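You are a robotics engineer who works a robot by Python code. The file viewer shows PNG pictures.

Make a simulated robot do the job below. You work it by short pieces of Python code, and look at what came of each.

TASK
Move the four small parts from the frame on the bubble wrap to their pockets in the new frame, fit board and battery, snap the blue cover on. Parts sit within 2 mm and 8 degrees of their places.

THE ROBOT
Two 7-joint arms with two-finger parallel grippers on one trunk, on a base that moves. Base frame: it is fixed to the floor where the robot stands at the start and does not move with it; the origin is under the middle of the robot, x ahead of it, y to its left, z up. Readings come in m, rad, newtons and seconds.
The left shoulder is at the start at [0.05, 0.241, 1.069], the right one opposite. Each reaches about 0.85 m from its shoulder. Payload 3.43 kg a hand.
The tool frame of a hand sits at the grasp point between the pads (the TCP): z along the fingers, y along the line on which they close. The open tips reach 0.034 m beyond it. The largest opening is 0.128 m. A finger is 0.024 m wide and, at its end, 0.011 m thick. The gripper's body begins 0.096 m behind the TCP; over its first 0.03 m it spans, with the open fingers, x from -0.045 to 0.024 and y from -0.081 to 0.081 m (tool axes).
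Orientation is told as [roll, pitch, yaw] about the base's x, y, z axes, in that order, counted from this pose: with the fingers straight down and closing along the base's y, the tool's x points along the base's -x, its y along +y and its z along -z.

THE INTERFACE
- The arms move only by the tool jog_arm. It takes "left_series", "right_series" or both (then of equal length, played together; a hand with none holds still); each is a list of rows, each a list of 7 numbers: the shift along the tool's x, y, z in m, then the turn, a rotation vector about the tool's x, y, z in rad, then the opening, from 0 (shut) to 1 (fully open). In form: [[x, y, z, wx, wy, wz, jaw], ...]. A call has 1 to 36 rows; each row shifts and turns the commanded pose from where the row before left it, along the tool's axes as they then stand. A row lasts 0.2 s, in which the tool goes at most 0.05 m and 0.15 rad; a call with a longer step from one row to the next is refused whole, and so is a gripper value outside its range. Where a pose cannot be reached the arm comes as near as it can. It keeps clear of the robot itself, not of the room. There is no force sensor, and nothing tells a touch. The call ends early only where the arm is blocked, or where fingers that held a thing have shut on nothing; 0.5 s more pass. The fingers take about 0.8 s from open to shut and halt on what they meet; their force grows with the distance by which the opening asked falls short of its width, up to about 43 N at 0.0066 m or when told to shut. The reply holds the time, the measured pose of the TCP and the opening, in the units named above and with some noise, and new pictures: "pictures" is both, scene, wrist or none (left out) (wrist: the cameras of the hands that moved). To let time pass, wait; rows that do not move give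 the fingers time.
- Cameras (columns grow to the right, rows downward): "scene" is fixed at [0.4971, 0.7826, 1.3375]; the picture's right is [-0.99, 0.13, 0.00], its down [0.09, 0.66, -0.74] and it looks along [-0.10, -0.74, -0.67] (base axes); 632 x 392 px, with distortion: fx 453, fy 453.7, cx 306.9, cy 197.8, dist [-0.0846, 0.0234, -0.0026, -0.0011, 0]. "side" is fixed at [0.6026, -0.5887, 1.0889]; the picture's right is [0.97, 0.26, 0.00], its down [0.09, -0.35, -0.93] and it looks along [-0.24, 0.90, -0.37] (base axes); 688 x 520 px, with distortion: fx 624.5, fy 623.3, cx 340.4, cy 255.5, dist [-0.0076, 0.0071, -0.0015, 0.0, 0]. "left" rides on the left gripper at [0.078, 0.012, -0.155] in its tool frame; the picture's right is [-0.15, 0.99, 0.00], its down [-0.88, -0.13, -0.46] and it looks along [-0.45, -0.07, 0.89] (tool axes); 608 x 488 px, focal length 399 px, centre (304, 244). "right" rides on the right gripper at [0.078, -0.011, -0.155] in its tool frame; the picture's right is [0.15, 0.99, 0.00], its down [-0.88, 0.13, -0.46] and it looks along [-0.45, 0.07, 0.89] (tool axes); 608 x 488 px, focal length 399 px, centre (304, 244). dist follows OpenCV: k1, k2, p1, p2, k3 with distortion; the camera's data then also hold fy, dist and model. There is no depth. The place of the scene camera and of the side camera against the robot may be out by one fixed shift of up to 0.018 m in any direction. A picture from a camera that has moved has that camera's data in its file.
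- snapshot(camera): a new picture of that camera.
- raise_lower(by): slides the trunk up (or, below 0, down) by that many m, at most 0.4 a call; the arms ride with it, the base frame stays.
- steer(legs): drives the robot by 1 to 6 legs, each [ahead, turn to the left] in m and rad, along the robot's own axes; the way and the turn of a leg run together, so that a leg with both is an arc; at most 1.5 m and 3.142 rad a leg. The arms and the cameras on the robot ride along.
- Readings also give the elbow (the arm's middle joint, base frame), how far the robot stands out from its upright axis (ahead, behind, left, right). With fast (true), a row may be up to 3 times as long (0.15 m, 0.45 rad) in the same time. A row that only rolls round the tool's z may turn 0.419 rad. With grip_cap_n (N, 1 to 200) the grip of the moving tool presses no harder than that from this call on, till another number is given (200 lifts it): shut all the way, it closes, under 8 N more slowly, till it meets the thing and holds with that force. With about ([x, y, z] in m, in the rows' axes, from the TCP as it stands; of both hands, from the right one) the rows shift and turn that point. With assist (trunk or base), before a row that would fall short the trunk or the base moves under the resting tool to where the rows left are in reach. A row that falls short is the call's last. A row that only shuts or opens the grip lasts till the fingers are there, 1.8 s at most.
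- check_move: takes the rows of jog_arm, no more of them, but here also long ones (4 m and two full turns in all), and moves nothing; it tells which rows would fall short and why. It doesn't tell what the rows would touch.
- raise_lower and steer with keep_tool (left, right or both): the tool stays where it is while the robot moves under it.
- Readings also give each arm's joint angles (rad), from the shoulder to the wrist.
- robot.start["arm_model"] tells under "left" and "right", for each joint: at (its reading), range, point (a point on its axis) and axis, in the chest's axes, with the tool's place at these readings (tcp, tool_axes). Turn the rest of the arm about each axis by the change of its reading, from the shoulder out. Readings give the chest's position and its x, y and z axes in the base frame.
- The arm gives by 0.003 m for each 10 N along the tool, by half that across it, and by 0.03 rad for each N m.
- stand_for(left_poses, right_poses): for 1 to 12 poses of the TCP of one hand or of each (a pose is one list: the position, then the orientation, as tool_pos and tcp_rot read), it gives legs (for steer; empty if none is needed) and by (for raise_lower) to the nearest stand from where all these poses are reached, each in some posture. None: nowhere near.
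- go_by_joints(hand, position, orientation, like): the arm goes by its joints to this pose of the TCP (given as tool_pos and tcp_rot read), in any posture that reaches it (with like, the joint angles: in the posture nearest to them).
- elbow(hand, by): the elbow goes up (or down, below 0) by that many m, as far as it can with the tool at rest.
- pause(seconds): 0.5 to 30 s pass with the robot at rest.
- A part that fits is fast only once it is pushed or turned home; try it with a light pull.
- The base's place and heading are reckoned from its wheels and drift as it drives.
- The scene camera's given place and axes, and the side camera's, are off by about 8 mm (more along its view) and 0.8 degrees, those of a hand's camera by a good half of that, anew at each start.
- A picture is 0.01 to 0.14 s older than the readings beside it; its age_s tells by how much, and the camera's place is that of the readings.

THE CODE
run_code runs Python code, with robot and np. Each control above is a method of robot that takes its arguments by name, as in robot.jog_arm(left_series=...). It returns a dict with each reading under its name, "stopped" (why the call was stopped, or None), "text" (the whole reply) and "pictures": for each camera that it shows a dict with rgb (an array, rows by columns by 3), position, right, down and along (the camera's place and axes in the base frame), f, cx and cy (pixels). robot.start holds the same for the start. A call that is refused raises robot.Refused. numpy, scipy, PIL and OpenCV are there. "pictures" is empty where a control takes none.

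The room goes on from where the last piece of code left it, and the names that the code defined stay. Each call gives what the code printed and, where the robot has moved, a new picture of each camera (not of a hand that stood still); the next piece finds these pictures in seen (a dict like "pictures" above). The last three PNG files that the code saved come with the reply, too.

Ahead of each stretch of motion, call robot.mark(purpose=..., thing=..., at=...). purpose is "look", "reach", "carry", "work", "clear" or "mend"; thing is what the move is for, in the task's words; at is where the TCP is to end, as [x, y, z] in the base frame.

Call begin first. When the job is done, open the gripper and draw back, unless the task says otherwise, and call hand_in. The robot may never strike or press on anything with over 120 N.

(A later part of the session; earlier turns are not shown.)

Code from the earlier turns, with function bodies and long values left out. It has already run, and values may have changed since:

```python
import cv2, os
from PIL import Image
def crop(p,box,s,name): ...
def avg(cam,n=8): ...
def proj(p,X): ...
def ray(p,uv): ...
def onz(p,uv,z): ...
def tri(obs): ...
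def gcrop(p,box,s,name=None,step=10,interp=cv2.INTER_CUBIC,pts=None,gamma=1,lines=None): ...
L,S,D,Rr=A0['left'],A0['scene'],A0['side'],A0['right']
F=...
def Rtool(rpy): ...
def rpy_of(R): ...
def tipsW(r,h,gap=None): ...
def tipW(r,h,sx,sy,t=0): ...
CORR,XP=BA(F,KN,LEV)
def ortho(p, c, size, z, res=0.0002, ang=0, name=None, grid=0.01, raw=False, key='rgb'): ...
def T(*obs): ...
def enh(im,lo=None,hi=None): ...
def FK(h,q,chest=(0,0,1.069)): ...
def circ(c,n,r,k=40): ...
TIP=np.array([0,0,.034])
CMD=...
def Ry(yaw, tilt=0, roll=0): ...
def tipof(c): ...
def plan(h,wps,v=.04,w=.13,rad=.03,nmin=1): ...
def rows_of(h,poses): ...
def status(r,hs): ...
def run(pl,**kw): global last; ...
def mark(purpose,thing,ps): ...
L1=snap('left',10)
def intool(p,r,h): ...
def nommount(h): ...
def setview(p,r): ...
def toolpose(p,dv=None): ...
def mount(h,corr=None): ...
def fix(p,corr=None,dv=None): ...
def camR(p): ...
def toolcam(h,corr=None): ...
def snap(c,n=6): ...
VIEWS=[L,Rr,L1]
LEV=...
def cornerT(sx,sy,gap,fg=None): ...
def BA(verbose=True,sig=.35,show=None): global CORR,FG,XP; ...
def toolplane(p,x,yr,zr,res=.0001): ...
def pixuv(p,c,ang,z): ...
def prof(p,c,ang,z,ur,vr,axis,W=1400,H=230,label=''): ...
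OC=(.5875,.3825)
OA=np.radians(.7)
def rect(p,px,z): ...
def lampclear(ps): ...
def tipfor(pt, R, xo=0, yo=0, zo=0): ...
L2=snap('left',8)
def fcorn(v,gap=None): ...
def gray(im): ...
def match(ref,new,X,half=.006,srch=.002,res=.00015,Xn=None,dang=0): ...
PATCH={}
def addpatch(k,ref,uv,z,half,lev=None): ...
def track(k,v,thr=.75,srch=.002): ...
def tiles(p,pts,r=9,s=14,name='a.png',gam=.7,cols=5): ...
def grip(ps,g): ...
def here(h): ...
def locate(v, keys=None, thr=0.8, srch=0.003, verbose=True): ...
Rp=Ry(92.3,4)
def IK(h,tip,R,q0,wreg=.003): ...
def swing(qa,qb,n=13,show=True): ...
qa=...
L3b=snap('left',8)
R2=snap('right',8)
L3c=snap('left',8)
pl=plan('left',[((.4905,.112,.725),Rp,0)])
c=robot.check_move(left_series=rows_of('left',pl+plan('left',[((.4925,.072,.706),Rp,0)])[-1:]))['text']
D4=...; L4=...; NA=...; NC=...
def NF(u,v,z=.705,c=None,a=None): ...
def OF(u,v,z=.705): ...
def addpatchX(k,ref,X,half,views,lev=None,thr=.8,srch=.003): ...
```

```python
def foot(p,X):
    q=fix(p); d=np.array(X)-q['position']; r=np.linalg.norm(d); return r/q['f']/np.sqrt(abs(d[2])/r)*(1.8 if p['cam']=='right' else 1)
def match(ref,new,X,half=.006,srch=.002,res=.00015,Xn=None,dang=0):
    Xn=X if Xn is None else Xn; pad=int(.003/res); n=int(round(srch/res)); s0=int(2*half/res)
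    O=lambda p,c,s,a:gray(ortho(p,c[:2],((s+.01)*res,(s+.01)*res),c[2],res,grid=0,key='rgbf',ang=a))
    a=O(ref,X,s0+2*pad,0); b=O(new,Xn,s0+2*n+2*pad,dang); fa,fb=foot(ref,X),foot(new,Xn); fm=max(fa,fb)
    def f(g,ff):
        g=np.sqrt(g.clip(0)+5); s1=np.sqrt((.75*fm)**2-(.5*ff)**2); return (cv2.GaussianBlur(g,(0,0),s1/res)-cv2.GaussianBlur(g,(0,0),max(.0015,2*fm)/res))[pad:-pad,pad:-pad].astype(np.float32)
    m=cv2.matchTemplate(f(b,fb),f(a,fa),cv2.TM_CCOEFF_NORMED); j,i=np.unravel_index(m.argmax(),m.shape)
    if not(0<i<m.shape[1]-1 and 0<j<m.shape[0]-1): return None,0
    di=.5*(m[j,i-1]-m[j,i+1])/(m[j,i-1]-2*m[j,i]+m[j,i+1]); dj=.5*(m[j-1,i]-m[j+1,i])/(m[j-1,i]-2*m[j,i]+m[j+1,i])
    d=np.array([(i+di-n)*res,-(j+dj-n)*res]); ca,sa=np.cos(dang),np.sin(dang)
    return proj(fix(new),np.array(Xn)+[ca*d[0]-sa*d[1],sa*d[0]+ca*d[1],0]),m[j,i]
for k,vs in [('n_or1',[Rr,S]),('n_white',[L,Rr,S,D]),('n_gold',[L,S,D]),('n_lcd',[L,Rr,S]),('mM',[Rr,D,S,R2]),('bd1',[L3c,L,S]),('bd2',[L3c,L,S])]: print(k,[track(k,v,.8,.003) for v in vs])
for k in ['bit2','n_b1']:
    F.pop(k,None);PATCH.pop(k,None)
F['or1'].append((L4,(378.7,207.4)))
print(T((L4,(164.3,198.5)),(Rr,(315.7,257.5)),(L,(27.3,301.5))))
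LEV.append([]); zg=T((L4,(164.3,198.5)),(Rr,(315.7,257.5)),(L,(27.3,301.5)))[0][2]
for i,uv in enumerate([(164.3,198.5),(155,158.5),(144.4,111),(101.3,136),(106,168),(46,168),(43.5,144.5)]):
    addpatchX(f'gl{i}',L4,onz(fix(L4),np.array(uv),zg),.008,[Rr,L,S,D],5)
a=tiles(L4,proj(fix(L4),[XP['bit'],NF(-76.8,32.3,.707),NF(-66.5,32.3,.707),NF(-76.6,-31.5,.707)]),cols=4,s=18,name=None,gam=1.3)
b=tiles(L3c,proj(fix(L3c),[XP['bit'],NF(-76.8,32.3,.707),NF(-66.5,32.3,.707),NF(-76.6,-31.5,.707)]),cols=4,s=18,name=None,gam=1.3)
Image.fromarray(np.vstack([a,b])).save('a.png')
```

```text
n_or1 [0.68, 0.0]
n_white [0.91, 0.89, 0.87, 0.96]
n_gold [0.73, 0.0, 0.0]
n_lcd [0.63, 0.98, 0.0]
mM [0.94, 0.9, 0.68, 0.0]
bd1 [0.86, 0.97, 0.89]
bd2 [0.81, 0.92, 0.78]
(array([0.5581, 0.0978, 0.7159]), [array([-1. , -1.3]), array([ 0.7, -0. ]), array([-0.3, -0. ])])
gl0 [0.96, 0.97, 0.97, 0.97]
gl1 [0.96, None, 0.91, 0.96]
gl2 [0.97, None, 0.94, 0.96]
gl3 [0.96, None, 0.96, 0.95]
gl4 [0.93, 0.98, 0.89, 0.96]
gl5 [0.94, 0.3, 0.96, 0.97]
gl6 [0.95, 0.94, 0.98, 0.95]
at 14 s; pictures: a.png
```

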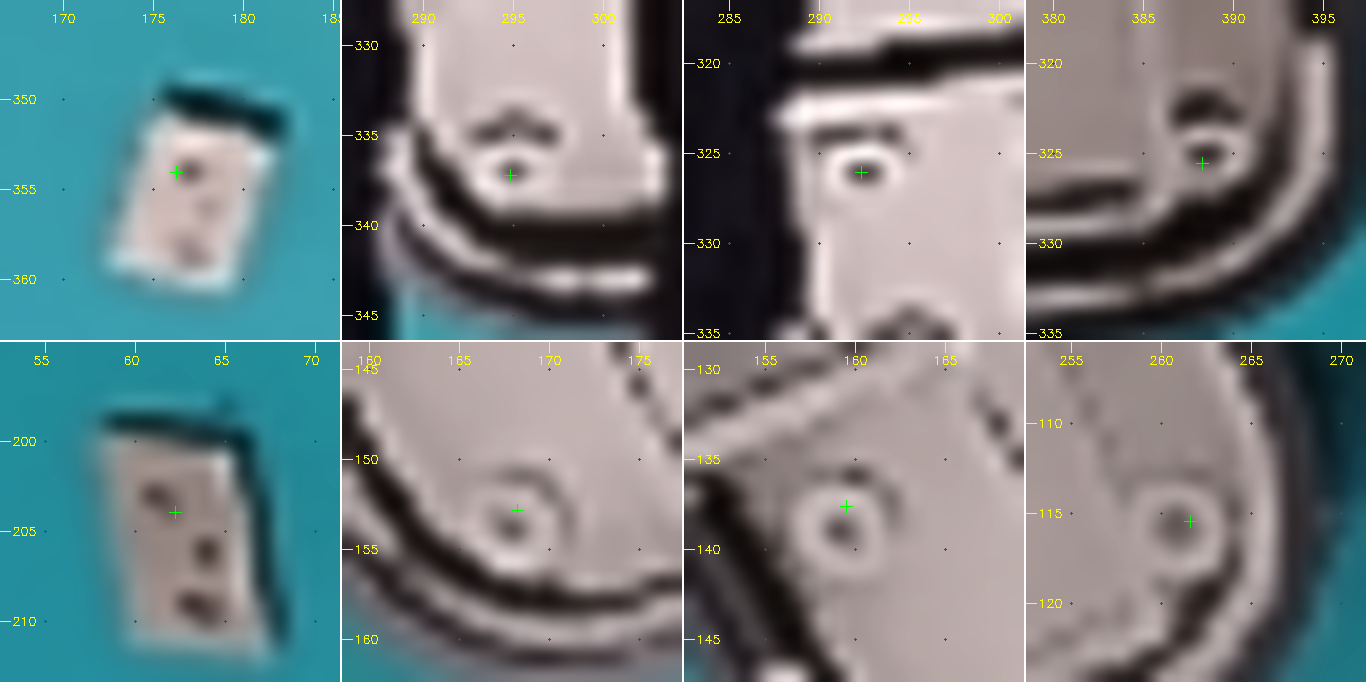

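```python
F['nb1']=[(L4,(295.0,336.9)),(L3c,(167.8,153.9))];F['nb2']=[(L4,(292.5,326.0)),(L3c,(159.1,139.0))];F['nb3']=[(L4,(388.5,325.1)),(L3c,(260.9,115.8))]
F['bit']+= [(L4,(177.2,356.0)),(L3c,(62.5,205.7))]
for k in list(PATCH):
    if len(F[k])<2 and not any(k in g for g in LEV): del F[k],PATCH[k]
def tri(obs,_z=None):
    A=np.zeros((3,3));b=np.zeros(3)
    for p,uv in obs:
        d=ray(p,uv); M=np.eye(3)-np.outer(d,d); A+=M;b+=M@np.array(p['position'])
    if len(obs)<2: A[2,2]+=1;b[2]+=.705
    X=np.linalg.solve(A,b); return X,[np.round(proj(p,X)-np.array(uv),1) for p,uv in obs]
VIEWS+= [L3b,L3c,L4]
import time; t_=time.time()
BA(sig=.3,show=['circle','cam','spk','ear','white','bt1','mt1','wrap1','bcam','nb1','nb2','nb3','bit','or1','n_white','n_lcd','mM','gl0','gl4','bd1','bd2','bd3','o_st','o_b1','o_b2']); print(time.time()-t_)
im=ortho(L4,NF(58,0)[:2],(.052,.082),.7055,.00006,ang=NA,grid=.005); Image.fromarray(im).save('a.png')
gcrop(D4,(365,295,420,360),16,'b.png',step=5,pts=proj(fix(D4),fcorn(L4)),gamma=.7);
```

```text
scene [-0.4 -3.8  8.1 -0.3 -2.8 11.8] [1.6 1.5 1.2 1.8 1.9 1.8]
side [  1.6   6.7   2.6  -1.   -6.7 -10.2] [1.1 1.  1.5 1.1 1.2 1.3]
left [ 3.  -1.4  0.3  0.8 -2.  -7.1] [0.3 0.3 0.5 1.4 1.4 1.1]
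right [-4.1  5.9  9.8 -0.5 -3.4 -2.2] [0.4 0.4 0.7 1.8 1.9 1.4]
FG [-0.23  0.62 -0.04]
dv [ 0.06 -0.18  0.38  0.77 -0.14  0.25 -0.02] cam-read /2 [-0.58  0.8  -0.32] [ 0.28  0.87 -0.59]
dv [ 0.23  0.56 -0.06  0.37  0.06 -0.1  -0.18] cam-read /2 [-0.12 -0.49  0.52] [-0.11 -0.09  0.46]
dv [-0.02  0.08 -0.56 -1.09  0.58  1.4   0.24] cam-read /2 [-0.02  0.19 -0.22] [0.73 0.04 0.56]
dv [ 0.02  0.4   0.06 -0.12  0.72 -0.08  0.13] cam-read /2 [ 0.07 -0.37 -0.42] [-0.2   1.31  0.52]
dv [-0.28 -0.11  0.25  1.28 -0.22 -2.46  0.  ] cam-read /2 [-0.01  0.55  0.71] [0.86 0.13 0.45]
dv [-0.4  -0.39  0.05  0.17 -0.27 -0.1   0.  ] cam-read /2 [-0.5   0.34  0.27] [-0.29  0.16 -0.8 ]
dv [ 0.39 -0.29 -0.14 -0.28  0.19 -0.26 -0.  ] cam-read /2 [-0.44 -0.12  0.02] [-0.08 -0.66  0.04]
circle [0.5301 0.2993 0.7017] [0.3 0.3 0.6] [[-0.1, 0.1], [0.1, 0.3], [-0.1, 0.1], [-0.0, 0.0]]
wrap1 [0.4898 0.4308 0.7029] [0.3 0.3 0.6] [[-0.2, -0.3], [0.5, -0.2], [-0.1, -0.1], [-0.1, -0.1], [-0.1, 0.1], [0.1, 0.4]]
cam [0.5444 0.3899 0.7083] [0.3 0.3 0.6] [[-0.0, 0.0], [0.1, 0.1], [0.3, -0.1], [-0.0, 0.1], [0.1, -0.1]]
ear [0.5831 0.3909 0.7083] [0.6 0.4 0.9] [[-0.1, 0.1], [-0.1, -0.0], [0.1, -0.1]]
white [0.4797 0.1501 0.7055] [0.4 0.4 0.6] [[-0.2, 0.1], [0.3, 0.2], [0.4, -0.2], [0.0, -0.1]]
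or1 [0.4446 0.122  0.7055] [0.3 0.4 0.6] [[0.3, 0.1], [0.2, -0.2], [0.0, 0.4], [-0.2, 0.2], [0.2, 0.0]]
bcam [0.5741 0.3012 0.7054] [0.4 0.3 0.7] [[-0.0, 0.2], [-0.0, 0.2], [0.1, -0.1], [-0.0, -0.0]]
bit [0.5897 0.2239 0.7035] [0.4 0.3 0.6] [[-0.1, 0.1], [0.3, -0.1], [0.2, -0.3], [-0.1, 0.1], [0.1, -0.2], [0.0, 0.1]]
spk [0.5145 0.3944 0.7093] [0.3 0.3 0.6] [[-0.0, -0.1], [0.1, 0.0], [-0.1, -0.3], [-0.1, 0.2]]
bt1 [0.4686 0.4144 0.7062] [0.3 0.3 0.6] [[-0.0, 0.0], [0.1, -0.1], [-0.0, -0.1], [-0.2, 0.2]]
mt1 [0.4951 0.3283 0.7018] [0.3 0.3 0.6] [[0.0, 0.0], [0.1, 0.1], [0.0, 0.1], [0.1, -0.4]]
n_white [0.4798 0.1499 0.7055] [0.3 0.3 0.6] [[-0.1, 0.0], [-0.2, -0.1], [0.0, -0.1], [0.0, -0.0], [0.2, -0.2]]
n_lcd [0.4802 0.1813 0.7055] [0.4 0.3 0.6] [[-0.1, -0.1], [0.3, 0.0]]
mM [0.4554 0.0318 0.7017] [0.4 0.4 0.6] [[-0.2, 0.1], [-0.3, -0.3], [-0.3, -0.1]]
bd1 [0.5751 0.3007 0.7047] [0.4 0.3 0.6] [[-0.1, -0.0], [0.2, 0.0], [0.1, -0.0], [-0.0, 0.0], [-0.1, -0.1]]
bd2 [0.5895 0.2806 0.7033] [0.4 0.3 0.7] [[-0.1, 0.0], [0.1, 0.0], [0.0, -0.0], [0.1, 0.0]]
bd3 [0.5617 0.3064 0.7031] [0.4 0.3 0.7] [[-0.1, 0.0], [0.1, -0.1], [0.0, 0.0], [0.1, 0.1]]
o_st [0.5643 0.3781 0.7088] [0.7 0.3 1.2] [[0.2, -0.3], [-0.6, 0.2], [-0.2, -0.1]]
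o_b1 [0.6489 0.3525 0.7036] [3.9 0.4 4.1] [[0.2, -0.1], [-0.4, 0.0]]
o_b2 [0.6626 0.3684 0.707 ] [0.8 0.4 0.9] [[-0.0, -0.2], [0.1, 0.1], [-0.2, 0.1]]
gl0 [0.5582 0.0983 0.7156] [0.4 0.4 0.6] [[0.0, 0.0], [-0.0, 0.1], [-0.0, -0.2], [-0.1, -0.1], [0.0, 0.0]]
gl4 [0.5822 0.0786 0.7156] [0.4 0.4 0.6] [[0.1, -0.0], [-0.1, 0.2], [-0.0, -0.2], [-0.3, -0.1], [0.0, 0.0]]
nb1 [0.5037 0.2138 0.7062] [0.4 0.4 0.8] [[-0.1, 0.1], [0.1, -0.1]]
nb2 [0.5041 0.2036 0.7063] [0.4 0.4 0.7] [[-0.1, 0.1], [0.1, -0.1]]
nb3 [0.4396 0.2105 0.7066] [0.3 0.4 0.8] [[0.1, -0.0], [-0.0, 0.0]]
[[0.3, 0.5], [-0.2, -0.2], [0.1, 0.1], [0.1, -0.5], [-0.2, 0.2], [-0.3, 0.2], [0.3, -0.5], [0.1, 0.0], [0.3, -0.1], [-0.3, 0.1], [-0.2, 0.2], [-0.4, -0.1], [-0.2, 0.5], [0.1, -0.1], [-0.1, 0.1], [-0.2, 0.3], [-0.6, 0.3], [-0.0, 0.1], [-0.1, 0.2]]
3.0930354595184326
at 14 s; pictures: a.png, b.png
```

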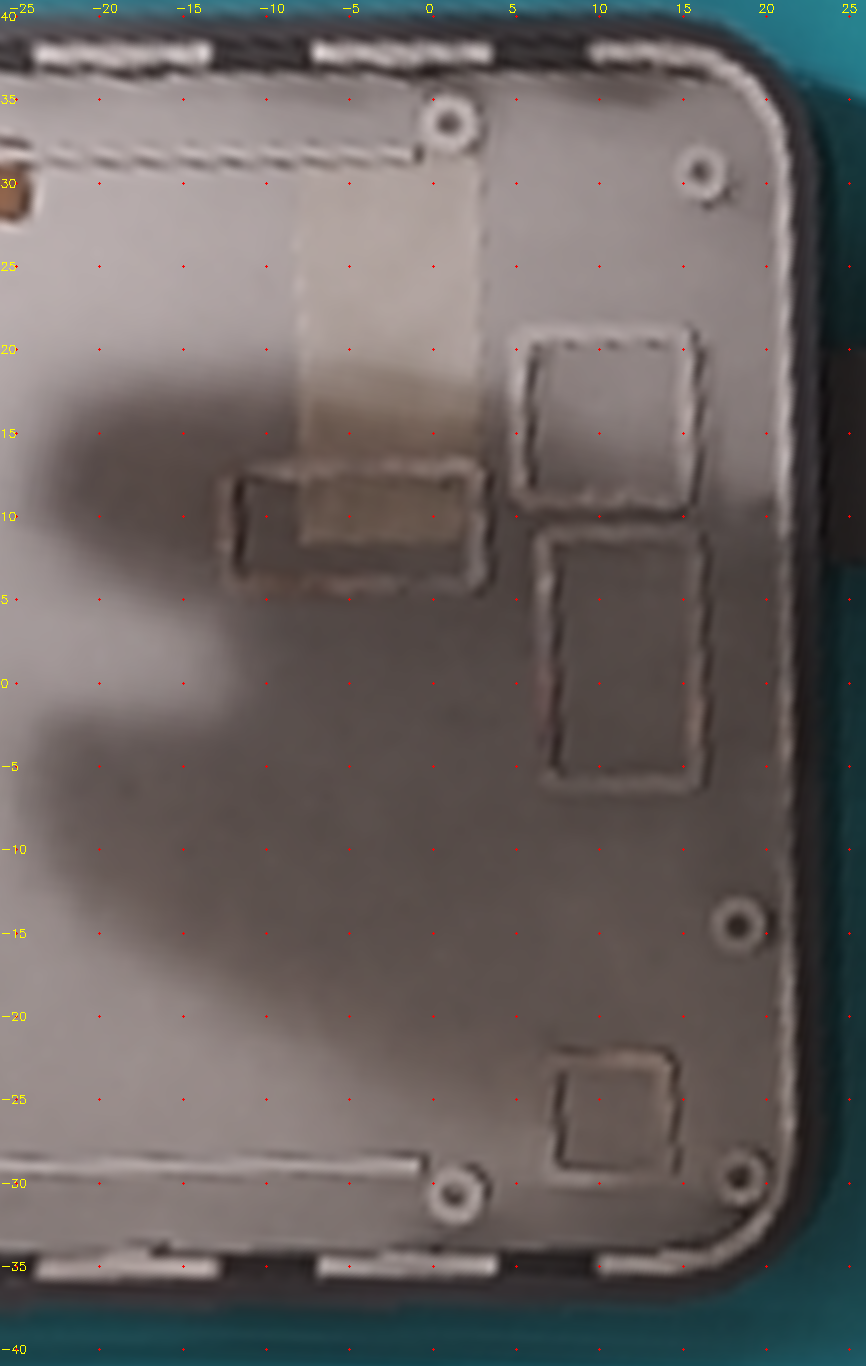

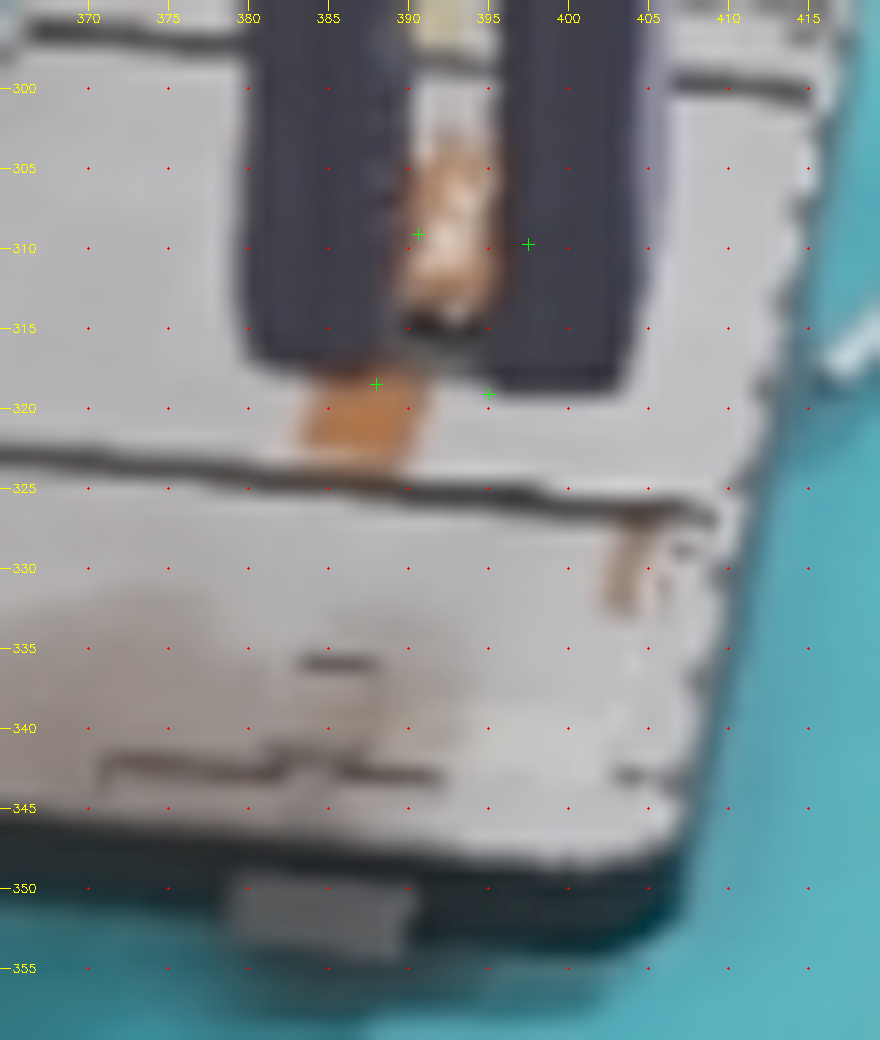

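```python
PA=NF(68.3,16.0,.7055); PB=NF(69.3,1.5,.7055); PCc=NF(53.2,9.4,.7055)
def intoolpt(h,uv,zt):
    c=toolcam(h); return onz(c,np.array(uv,float),zt)
hp=intoolpt('left',(295.3,206.6),.0326); print(hp,PA)
# local landmarks for locating the hand over the new frame
def addlocal(k,ref,X,half): PATCH[k]=(ref,tuple(proj(fix(ref),X)),half); XP[k]=np.array(X)
for i,(u,v) in enumerate([(58+16.1,30.7),(58+18.3,-14.5),(58+18.4,-29.6),(58+1.3,-30.6),(58+.9,33.7),(21,-31)]): addlocal(f'nbs{i}',L4,NF(u+.15,v,.7063),.003)
addlocal('ntab',L4,onz(fix(L4),np.array([278.,72]),.706),.008)
NKEYS=[f'gl{i}' for i in range(7)]+['mM','n_or1']+[f'nbs{i}' for i in range(6)]
Rp=Ry(92.7,4)
def tip_place(P,R,hp,ztip):
    o=R@(hp-TIP); return np.array([P[0]-o[0],P[1]-o[1],ztip])
locate(L4,NKEYS)
t=tip_place(PA,Rp,hp,.7088)
ps=plan('left',[(t+[0,.002,.005],Rp,0),(t,Rp,0)],nmin=4)
mark('carry','small part (camera module)',ps)
r=run({'left':ps})
L5=snap('left',8); locate(L5,NKEYS)
def held(v,hp): tp,tR=toolpose(v); return tp+tR@hp
print((held(L5,hp)-PA)*1e3)
def box(c,ang,a,b,z=None):
    return np.array([NF(sx*a/2,sy*b/2,c[2] if z is None else z,c,ang) for sx,sy in((-1,-1),(1,-1),(1,1),(-1,1))])
gcrop(L5,(240,150,360,260),9,'a.png',step=5,gamma=.6,lines=[proj(fix(L5),box(PA,NA,10,10))],pts=[(295.3,206.6)]);
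```

```text
[ 0.00522536 -0.00008432  0.0326    ] [0.49272811 0.06789713 0.7055    ]
n 15 rms px 0.04 dv [ 0.37 -0.31 -0.16  0.24 -0.3  -0.36] tip [0.48967 0.11103 0.72574] tip-cmd [-0.83 -0.97  0.74] rot-cmd [-0.04 -0.06 -0.01]
left t 14.8 tip cmd [0.4924 0.0732 0.7088] read-cmd mm [ 0.3 -0.2  0.2] rot err deg [0.01 0.06 0.12] gap 0.0076 stopped None
n 11 rms px 0.14 dv [ 0.27 -0.75 -0.81 -0.85  0.29 -1.12] tip [0.49218 0.07269 0.70843] tip-cmd [-0.21 -0.5  -0.37] rot-cmd [-0.1   0.14  0.06]
[-0.20453954 -0.50195716  3.96583316]
at 15 s; pictures: scene, left, side, a.png
```

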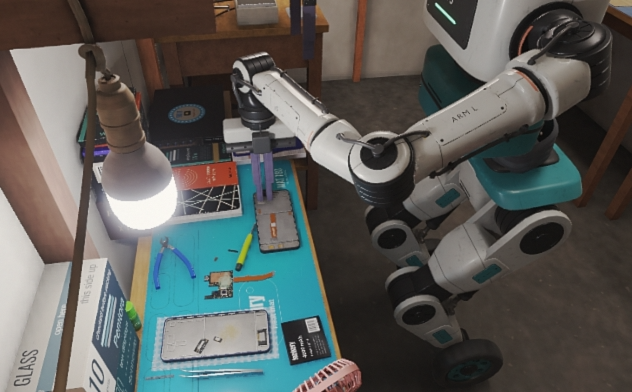

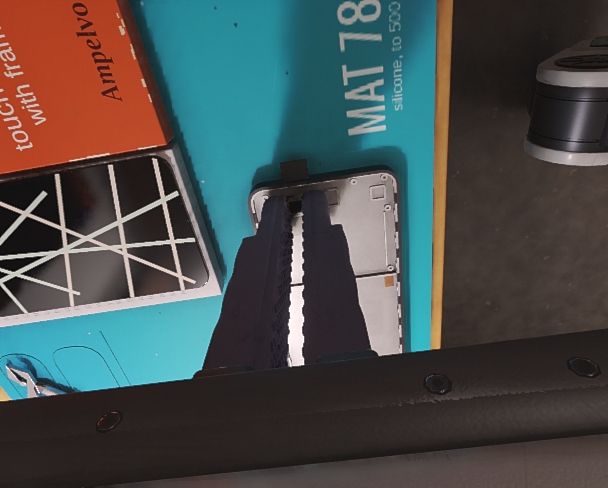

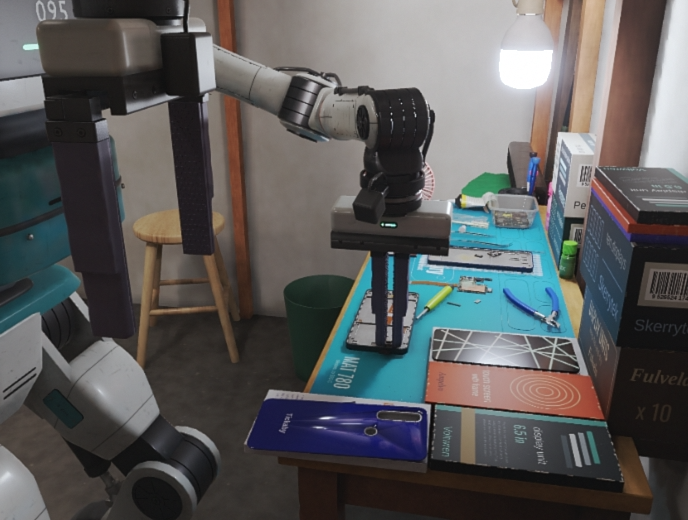

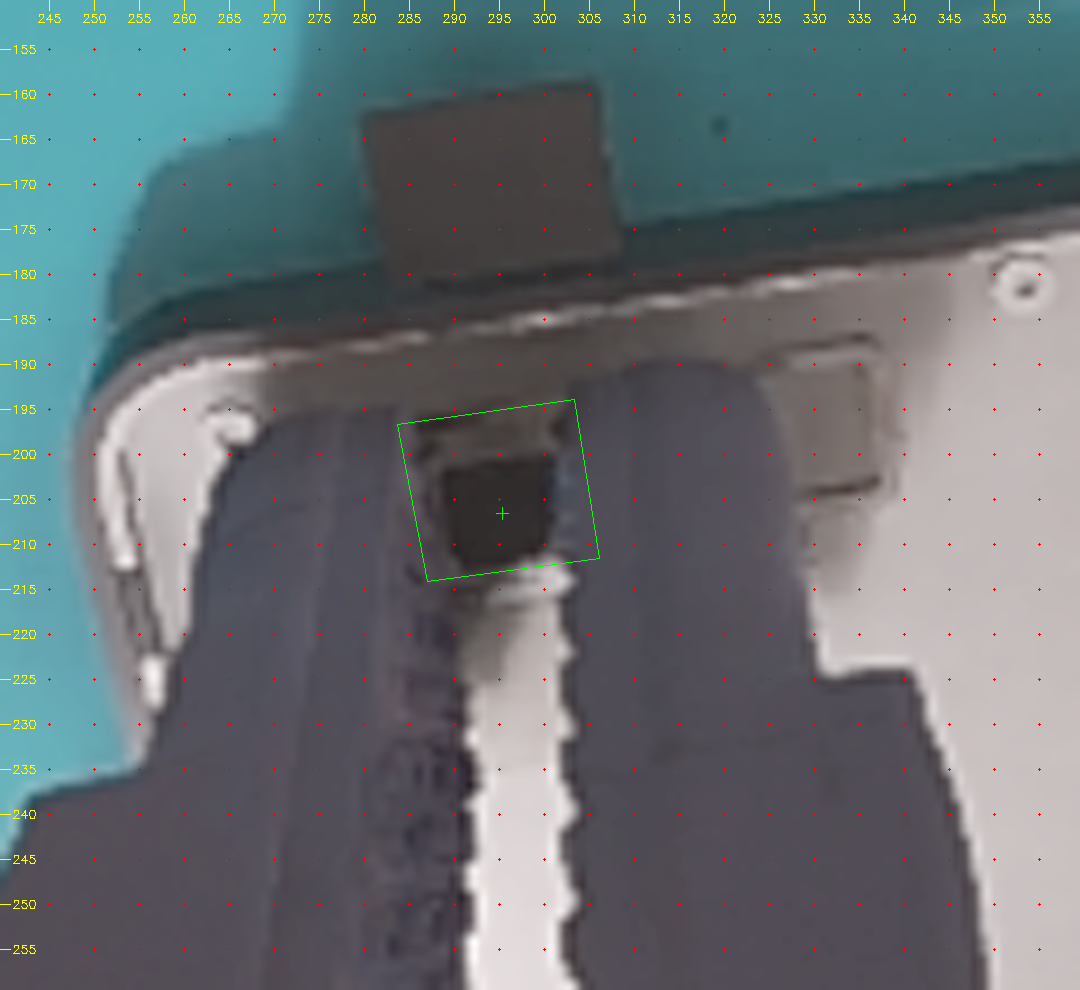

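```python
def nudge(h,d,R=None,g=None,n=1): return plan(h,[(tipof(CMD[h])+np.array(d)*1e-3,R,g)],nmin=n)
ps=nudge('left',(.2,.5,-1.4))
mark('carry','small part (camera module)',ps)
r=run({'left':ps})
L6=snap('left',8); locate(L6,NKEYS); print((held(L6,hp)-PA)*1e3)
gcrop(L6,(240,150,360,260),9,'a.png',step=5,gamma=.6,lines=[proj(fix(L6),box(PA,NA,10,10))],pts=[(295.3,206.6)]);
```

```text
left t 15.3 tip cmd [0.4926 0.0737 0.7074] read-cmd mm [-1.5 -0.7  1.5] rot err deg [-0.17  0.16  0.02] gap 0.0076 stopped None
n 11 rms px 0.15 dv [ 1.45  0.43 -1.   -1.12 -1.03 -0.76] tip [0.49222 0.07298 0.70784] tip-cmd [-0.37 -0.71  0.44] rot-cmd [-0.2   0.1   0.04]
[-0.16713215 -0.21017841  3.38880692]
at 15 s; pictures: scene, side, a.png
```

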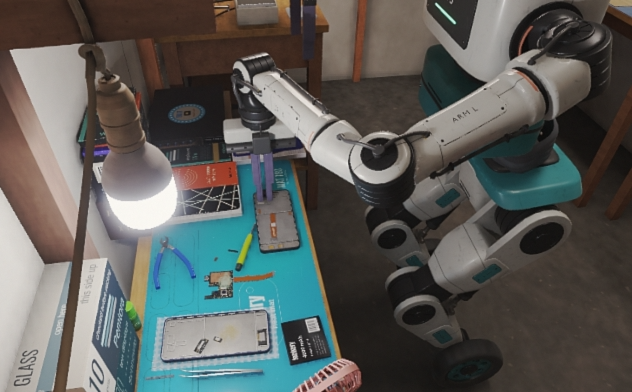

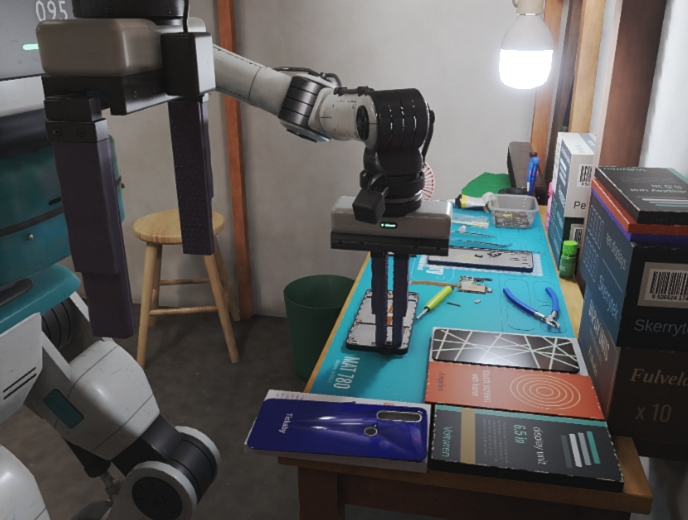

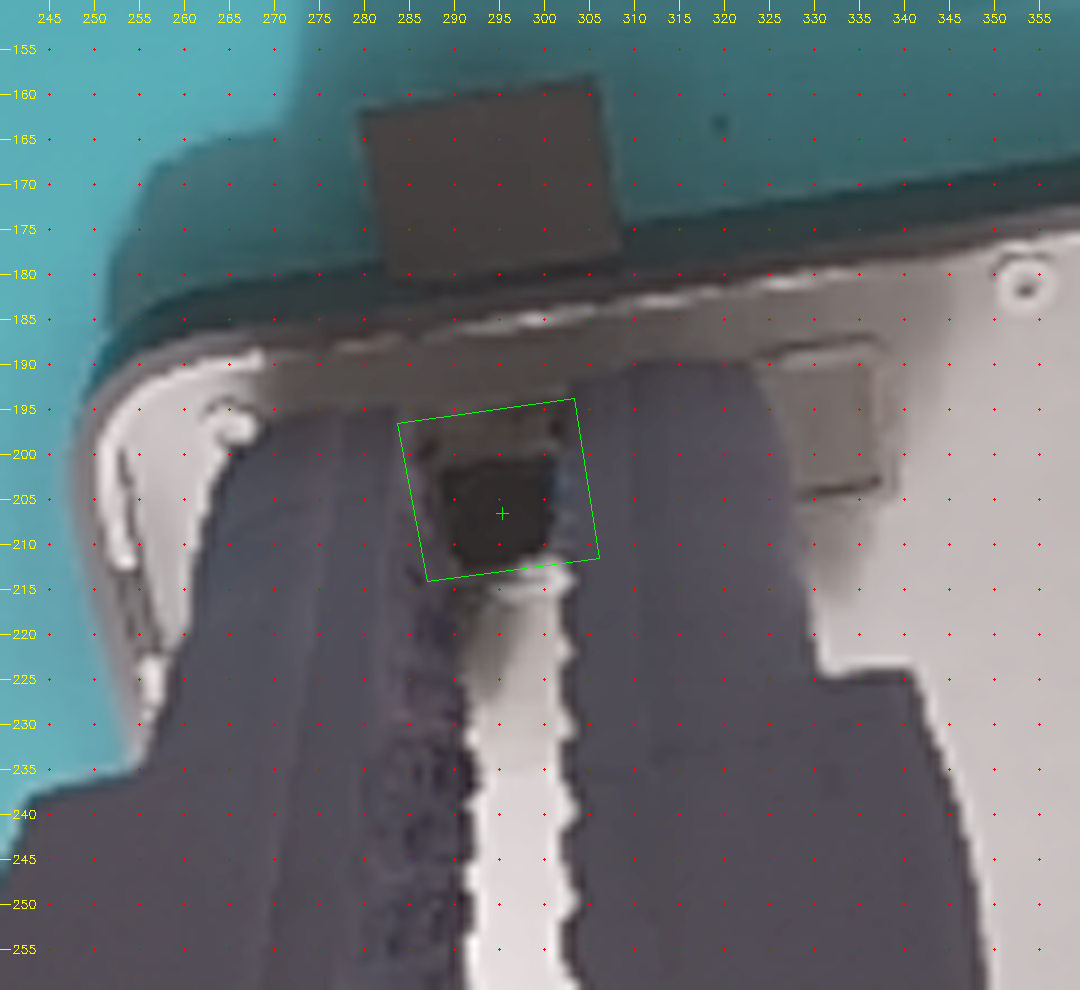

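```python
ps=grip(here('left'),.0125)[1:]
mark('clear','small part (camera module)',ps)
r=run({'left':ps})
L7=snap('left',8); locate(L7,NKEYS); D7=snap('side',3)
gcrop(L7,(260,170,335,240),14,'a.png',step=5,gamma=.6,lines=[proj(fix(L7),box(PA,NA,10,10))],pts=[proj(fix(L7),[PA[0],PA[1],.7075])]);
gcrop(D7,(365,315,420,360),16,'b.png',step=5,gamma=.7,pts=[proj(fix(D7),[PA[0],PA[1],.7075])]);
```

```text
left t 16.1 tip cmd [0.4926 0.0737 0.7074] read-cmd mm [-1.3 -0.9  1.5] rot err deg [-0.21 -0.12  0.17] gap 0.0126 stopped None
n 11 rms px 0.14 dv [ 1.43  0.42 -1.07 -0.71  0.41 -2.43] tip [0.49224 0.07282 0.70775] tip-cmd [-0.35 -0.88  0.35] rot-cmd [-0.22  0.02  0.02]
at 16 s; pictures: scene, left, side, a.png, b.png
```

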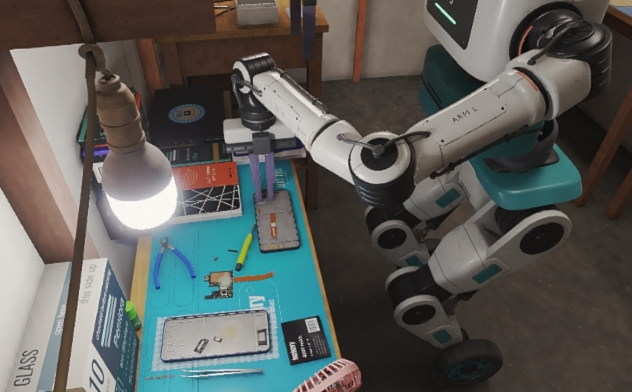

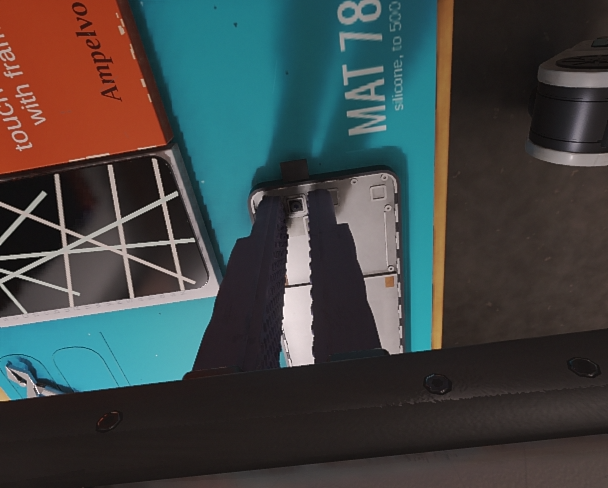

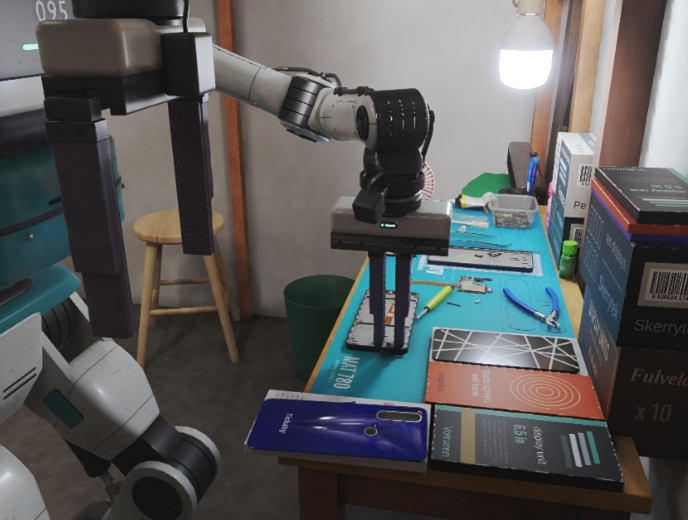

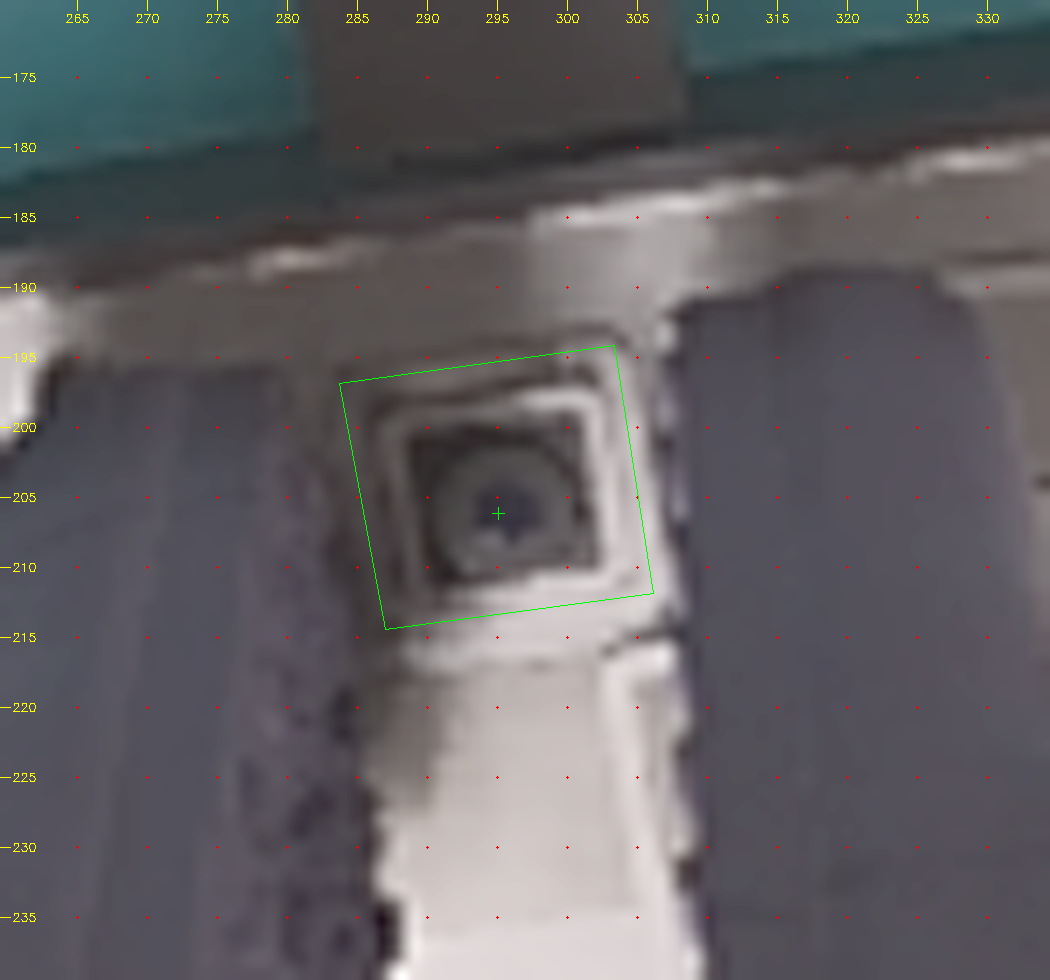

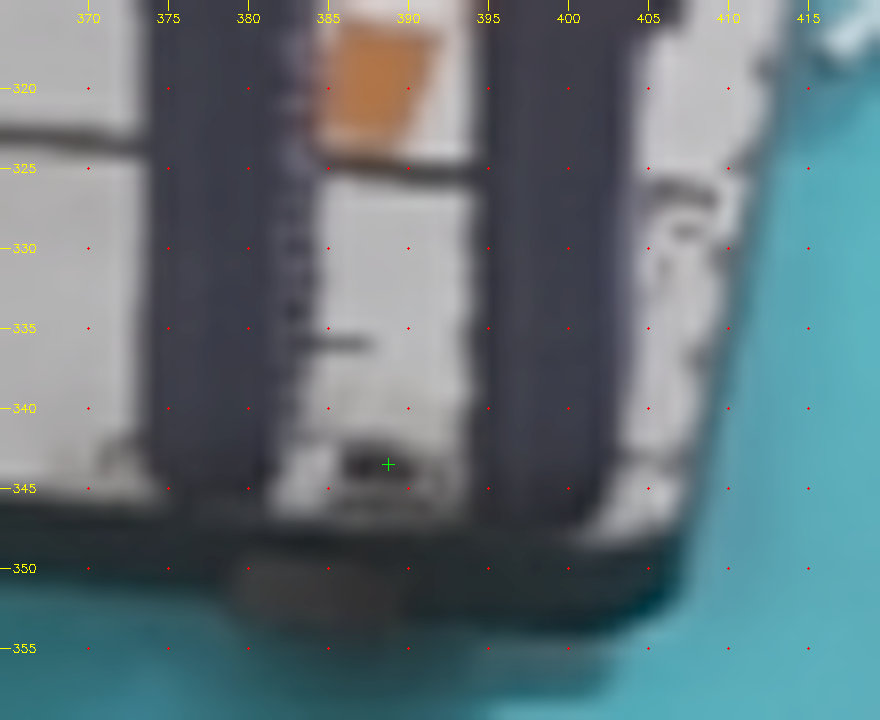

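```python
t0=tipof(CMD['left']); side=Rp@np.array([0,.0112,0])
def steps(h,lst):
    out=[]; R=CMD[h]['R']; g=CMD[h]['g']
    for it in lst:
        t=it[0]; R=it[1] if len(it)>1 and it[1] is not None else R; g=it[2] if len(it)>2 else g
        out.append((np.array(t,float)-R@TIP,R,g))
    return out
Z=lambda t,z:np.array([t[0],t[1],z])
ps=steps('left',[(Z(t0,.7115),),(Z(t0+side*.3,.7125),),(Z(t0+side,.7115),),(Z(t0+side,.7085),),(Z(t0+side,.7058),)])
mark('work','small part (camera module)',ps)
r=run({'left':ps})
L8=snap('left',8); locate(L8,NKEYS); D8=snap('side',3)
gcrop(L8,(230,160,345,250),11,'a.png',step=5,gamma=.6,lines=[proj(fix(L8),box(PA,NA,10,10))]);
gcrop(D8,(355,315,420,360),16,'b.png',step=5,gamma=.7,pts=[proj(fix(D7),[PA[0],PA[1],.7075])]);
```

```text
left t 17.3 tip cmd [0.4814 0.0732 0.7058] read-cmd mm [1.  0.2 4.3] rot err deg [-0.15 -0.29  0.16] gap 0.0126 stopped None
n 10 rms px 0.06 dv [ 0.01 -0.07 -0.03 -0.05  0.87 -2.01] tip [0.4821  0.07316 0.70981] tip-cmd [ 0.69 -0.01  4.01] rot-cmd [-0.18 -0.22  0.04]
at 17 s; pictures: scene, left, side, a.png, b.png
```

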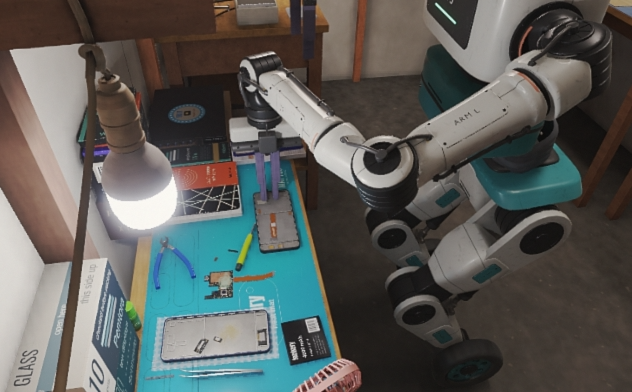

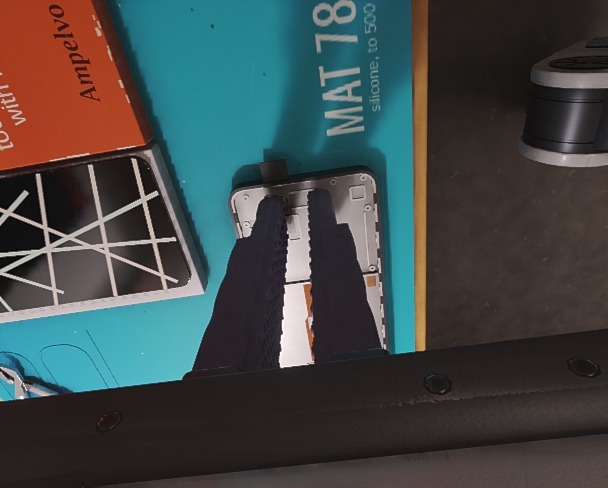

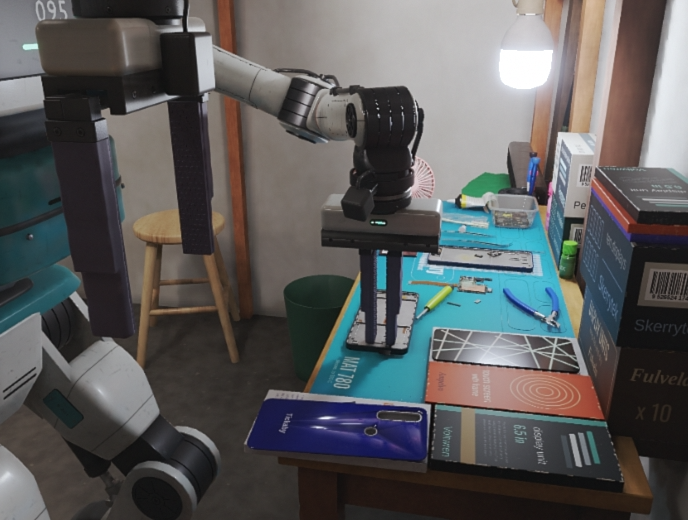

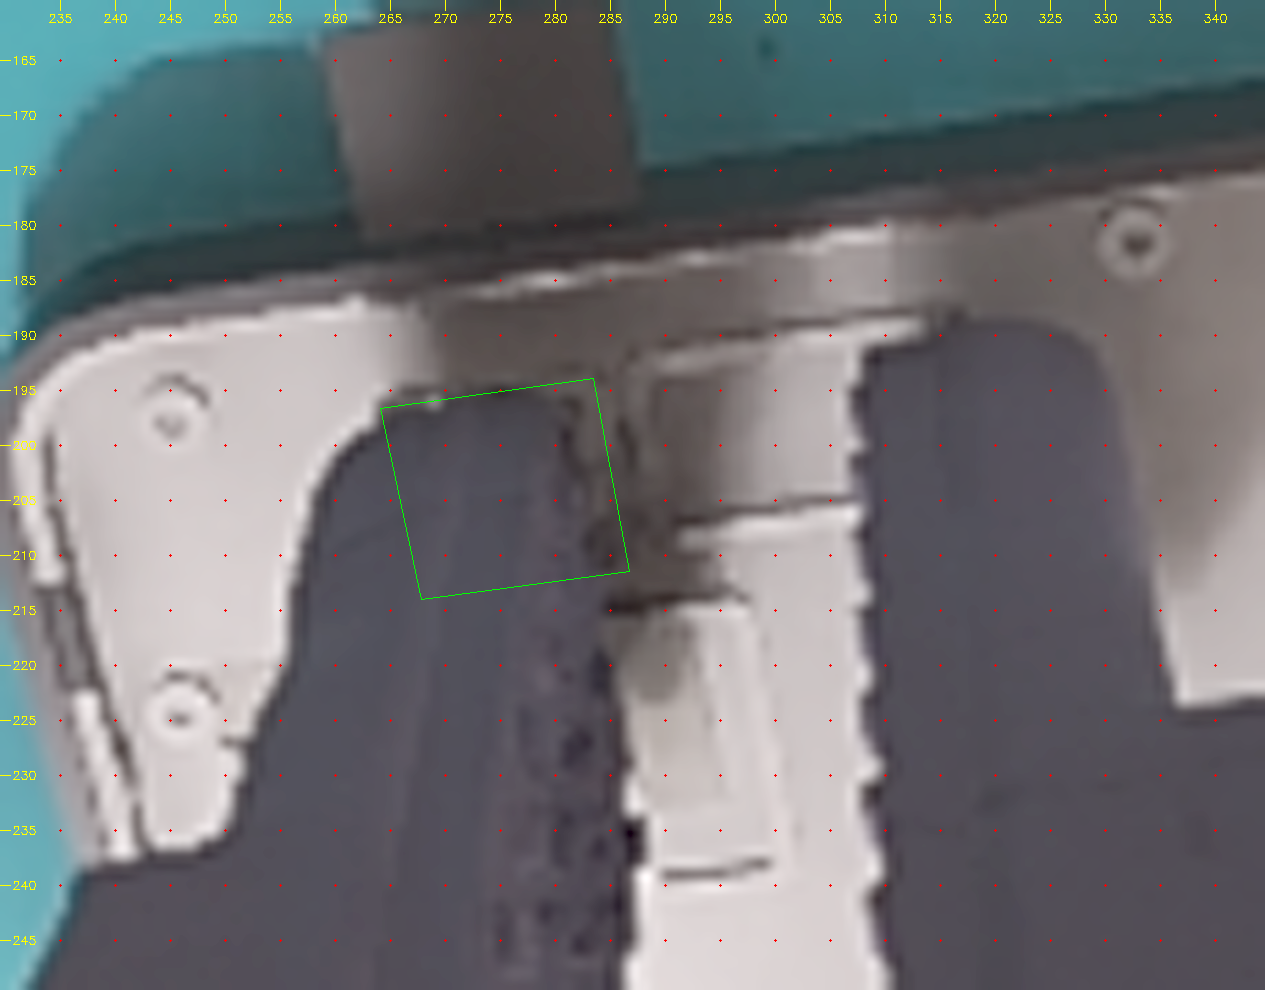

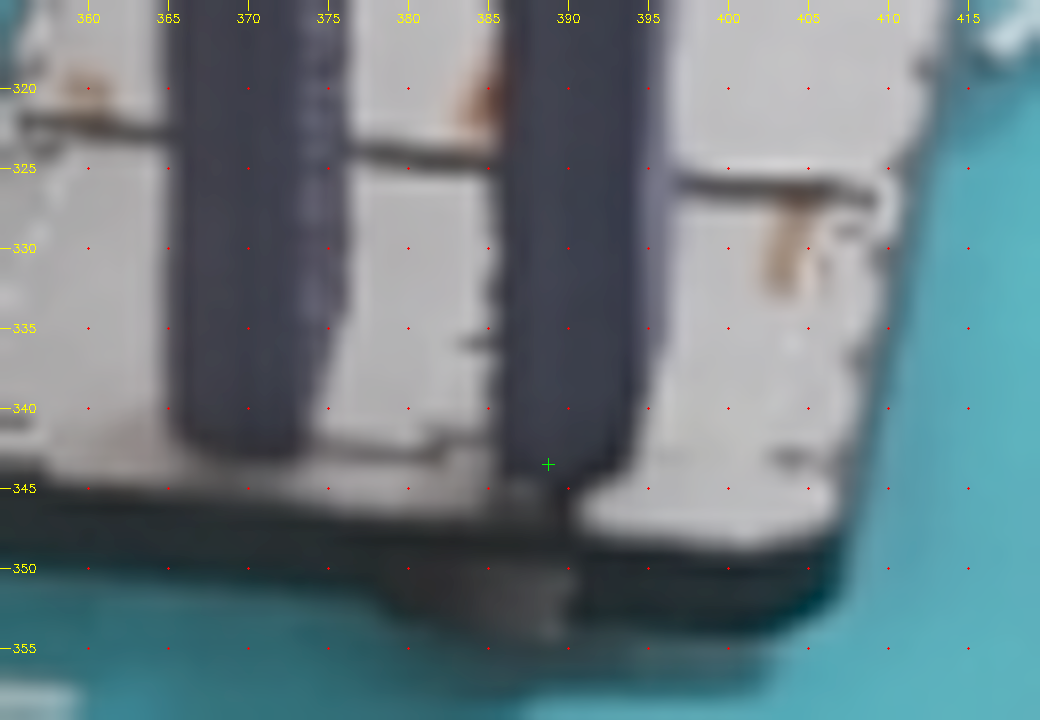

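```python
ks=['sb1','sb2','sb3','sb4']; SB=np.array([XP[k] for k in ks]); print(SB)
ims=[]
for v in (L1,L3b,S,D,L,L3c):
    q=proj(fix(v),SB); c=q.mean(0).round().astype(int); r_={id(L1):24,id(L3b):16,id(L3c):16}.get(id(v),12)
    ims.append(gcrop(v,(c[0]-r_,c[1]-r_,c[0]+r_,c[1]+r_),480//(2*r_),step=5,pts=q,gamma=.8)); print(np.round(q,1).tolist())
Image.fromarray(np.vstack([np.hstack(ims[:3]),np.hstack(ims[3:])])).save('a.png')
```

```text
[[0.59490848 0.39402362 0.71225077]
 [0.60728848 0.41457099 0.70963574]
 [0.61834437 0.40761102 0.70720878]
 [0.60575527 0.38720461 0.70939303]]
[[316.7, 306.6], [348.8, 315.1], [340.2, 326.7], [308.9, 318.1]]
[[152.3, 295.2], [164.0, 313.2], [151.5, 313.8], [139.9, 295.7]]
[[208.7, 339.1], [200.3, 352.8], [193.4, 350.1], [202.0, 336.9]]
[[486.2, 252.5], [494.2, 250.3], [500.8, 253.7], [492.7, 256.2]]
[[275.3, 293.5], [293.9, 298.5], [289.8, 305.4], [271.6, 300.2]]
[[172.0, 378.4], [171.3, 393.7], [157.5, 389.4], [158.0, 373.6]]
at 17 s; pictures: a.png
```

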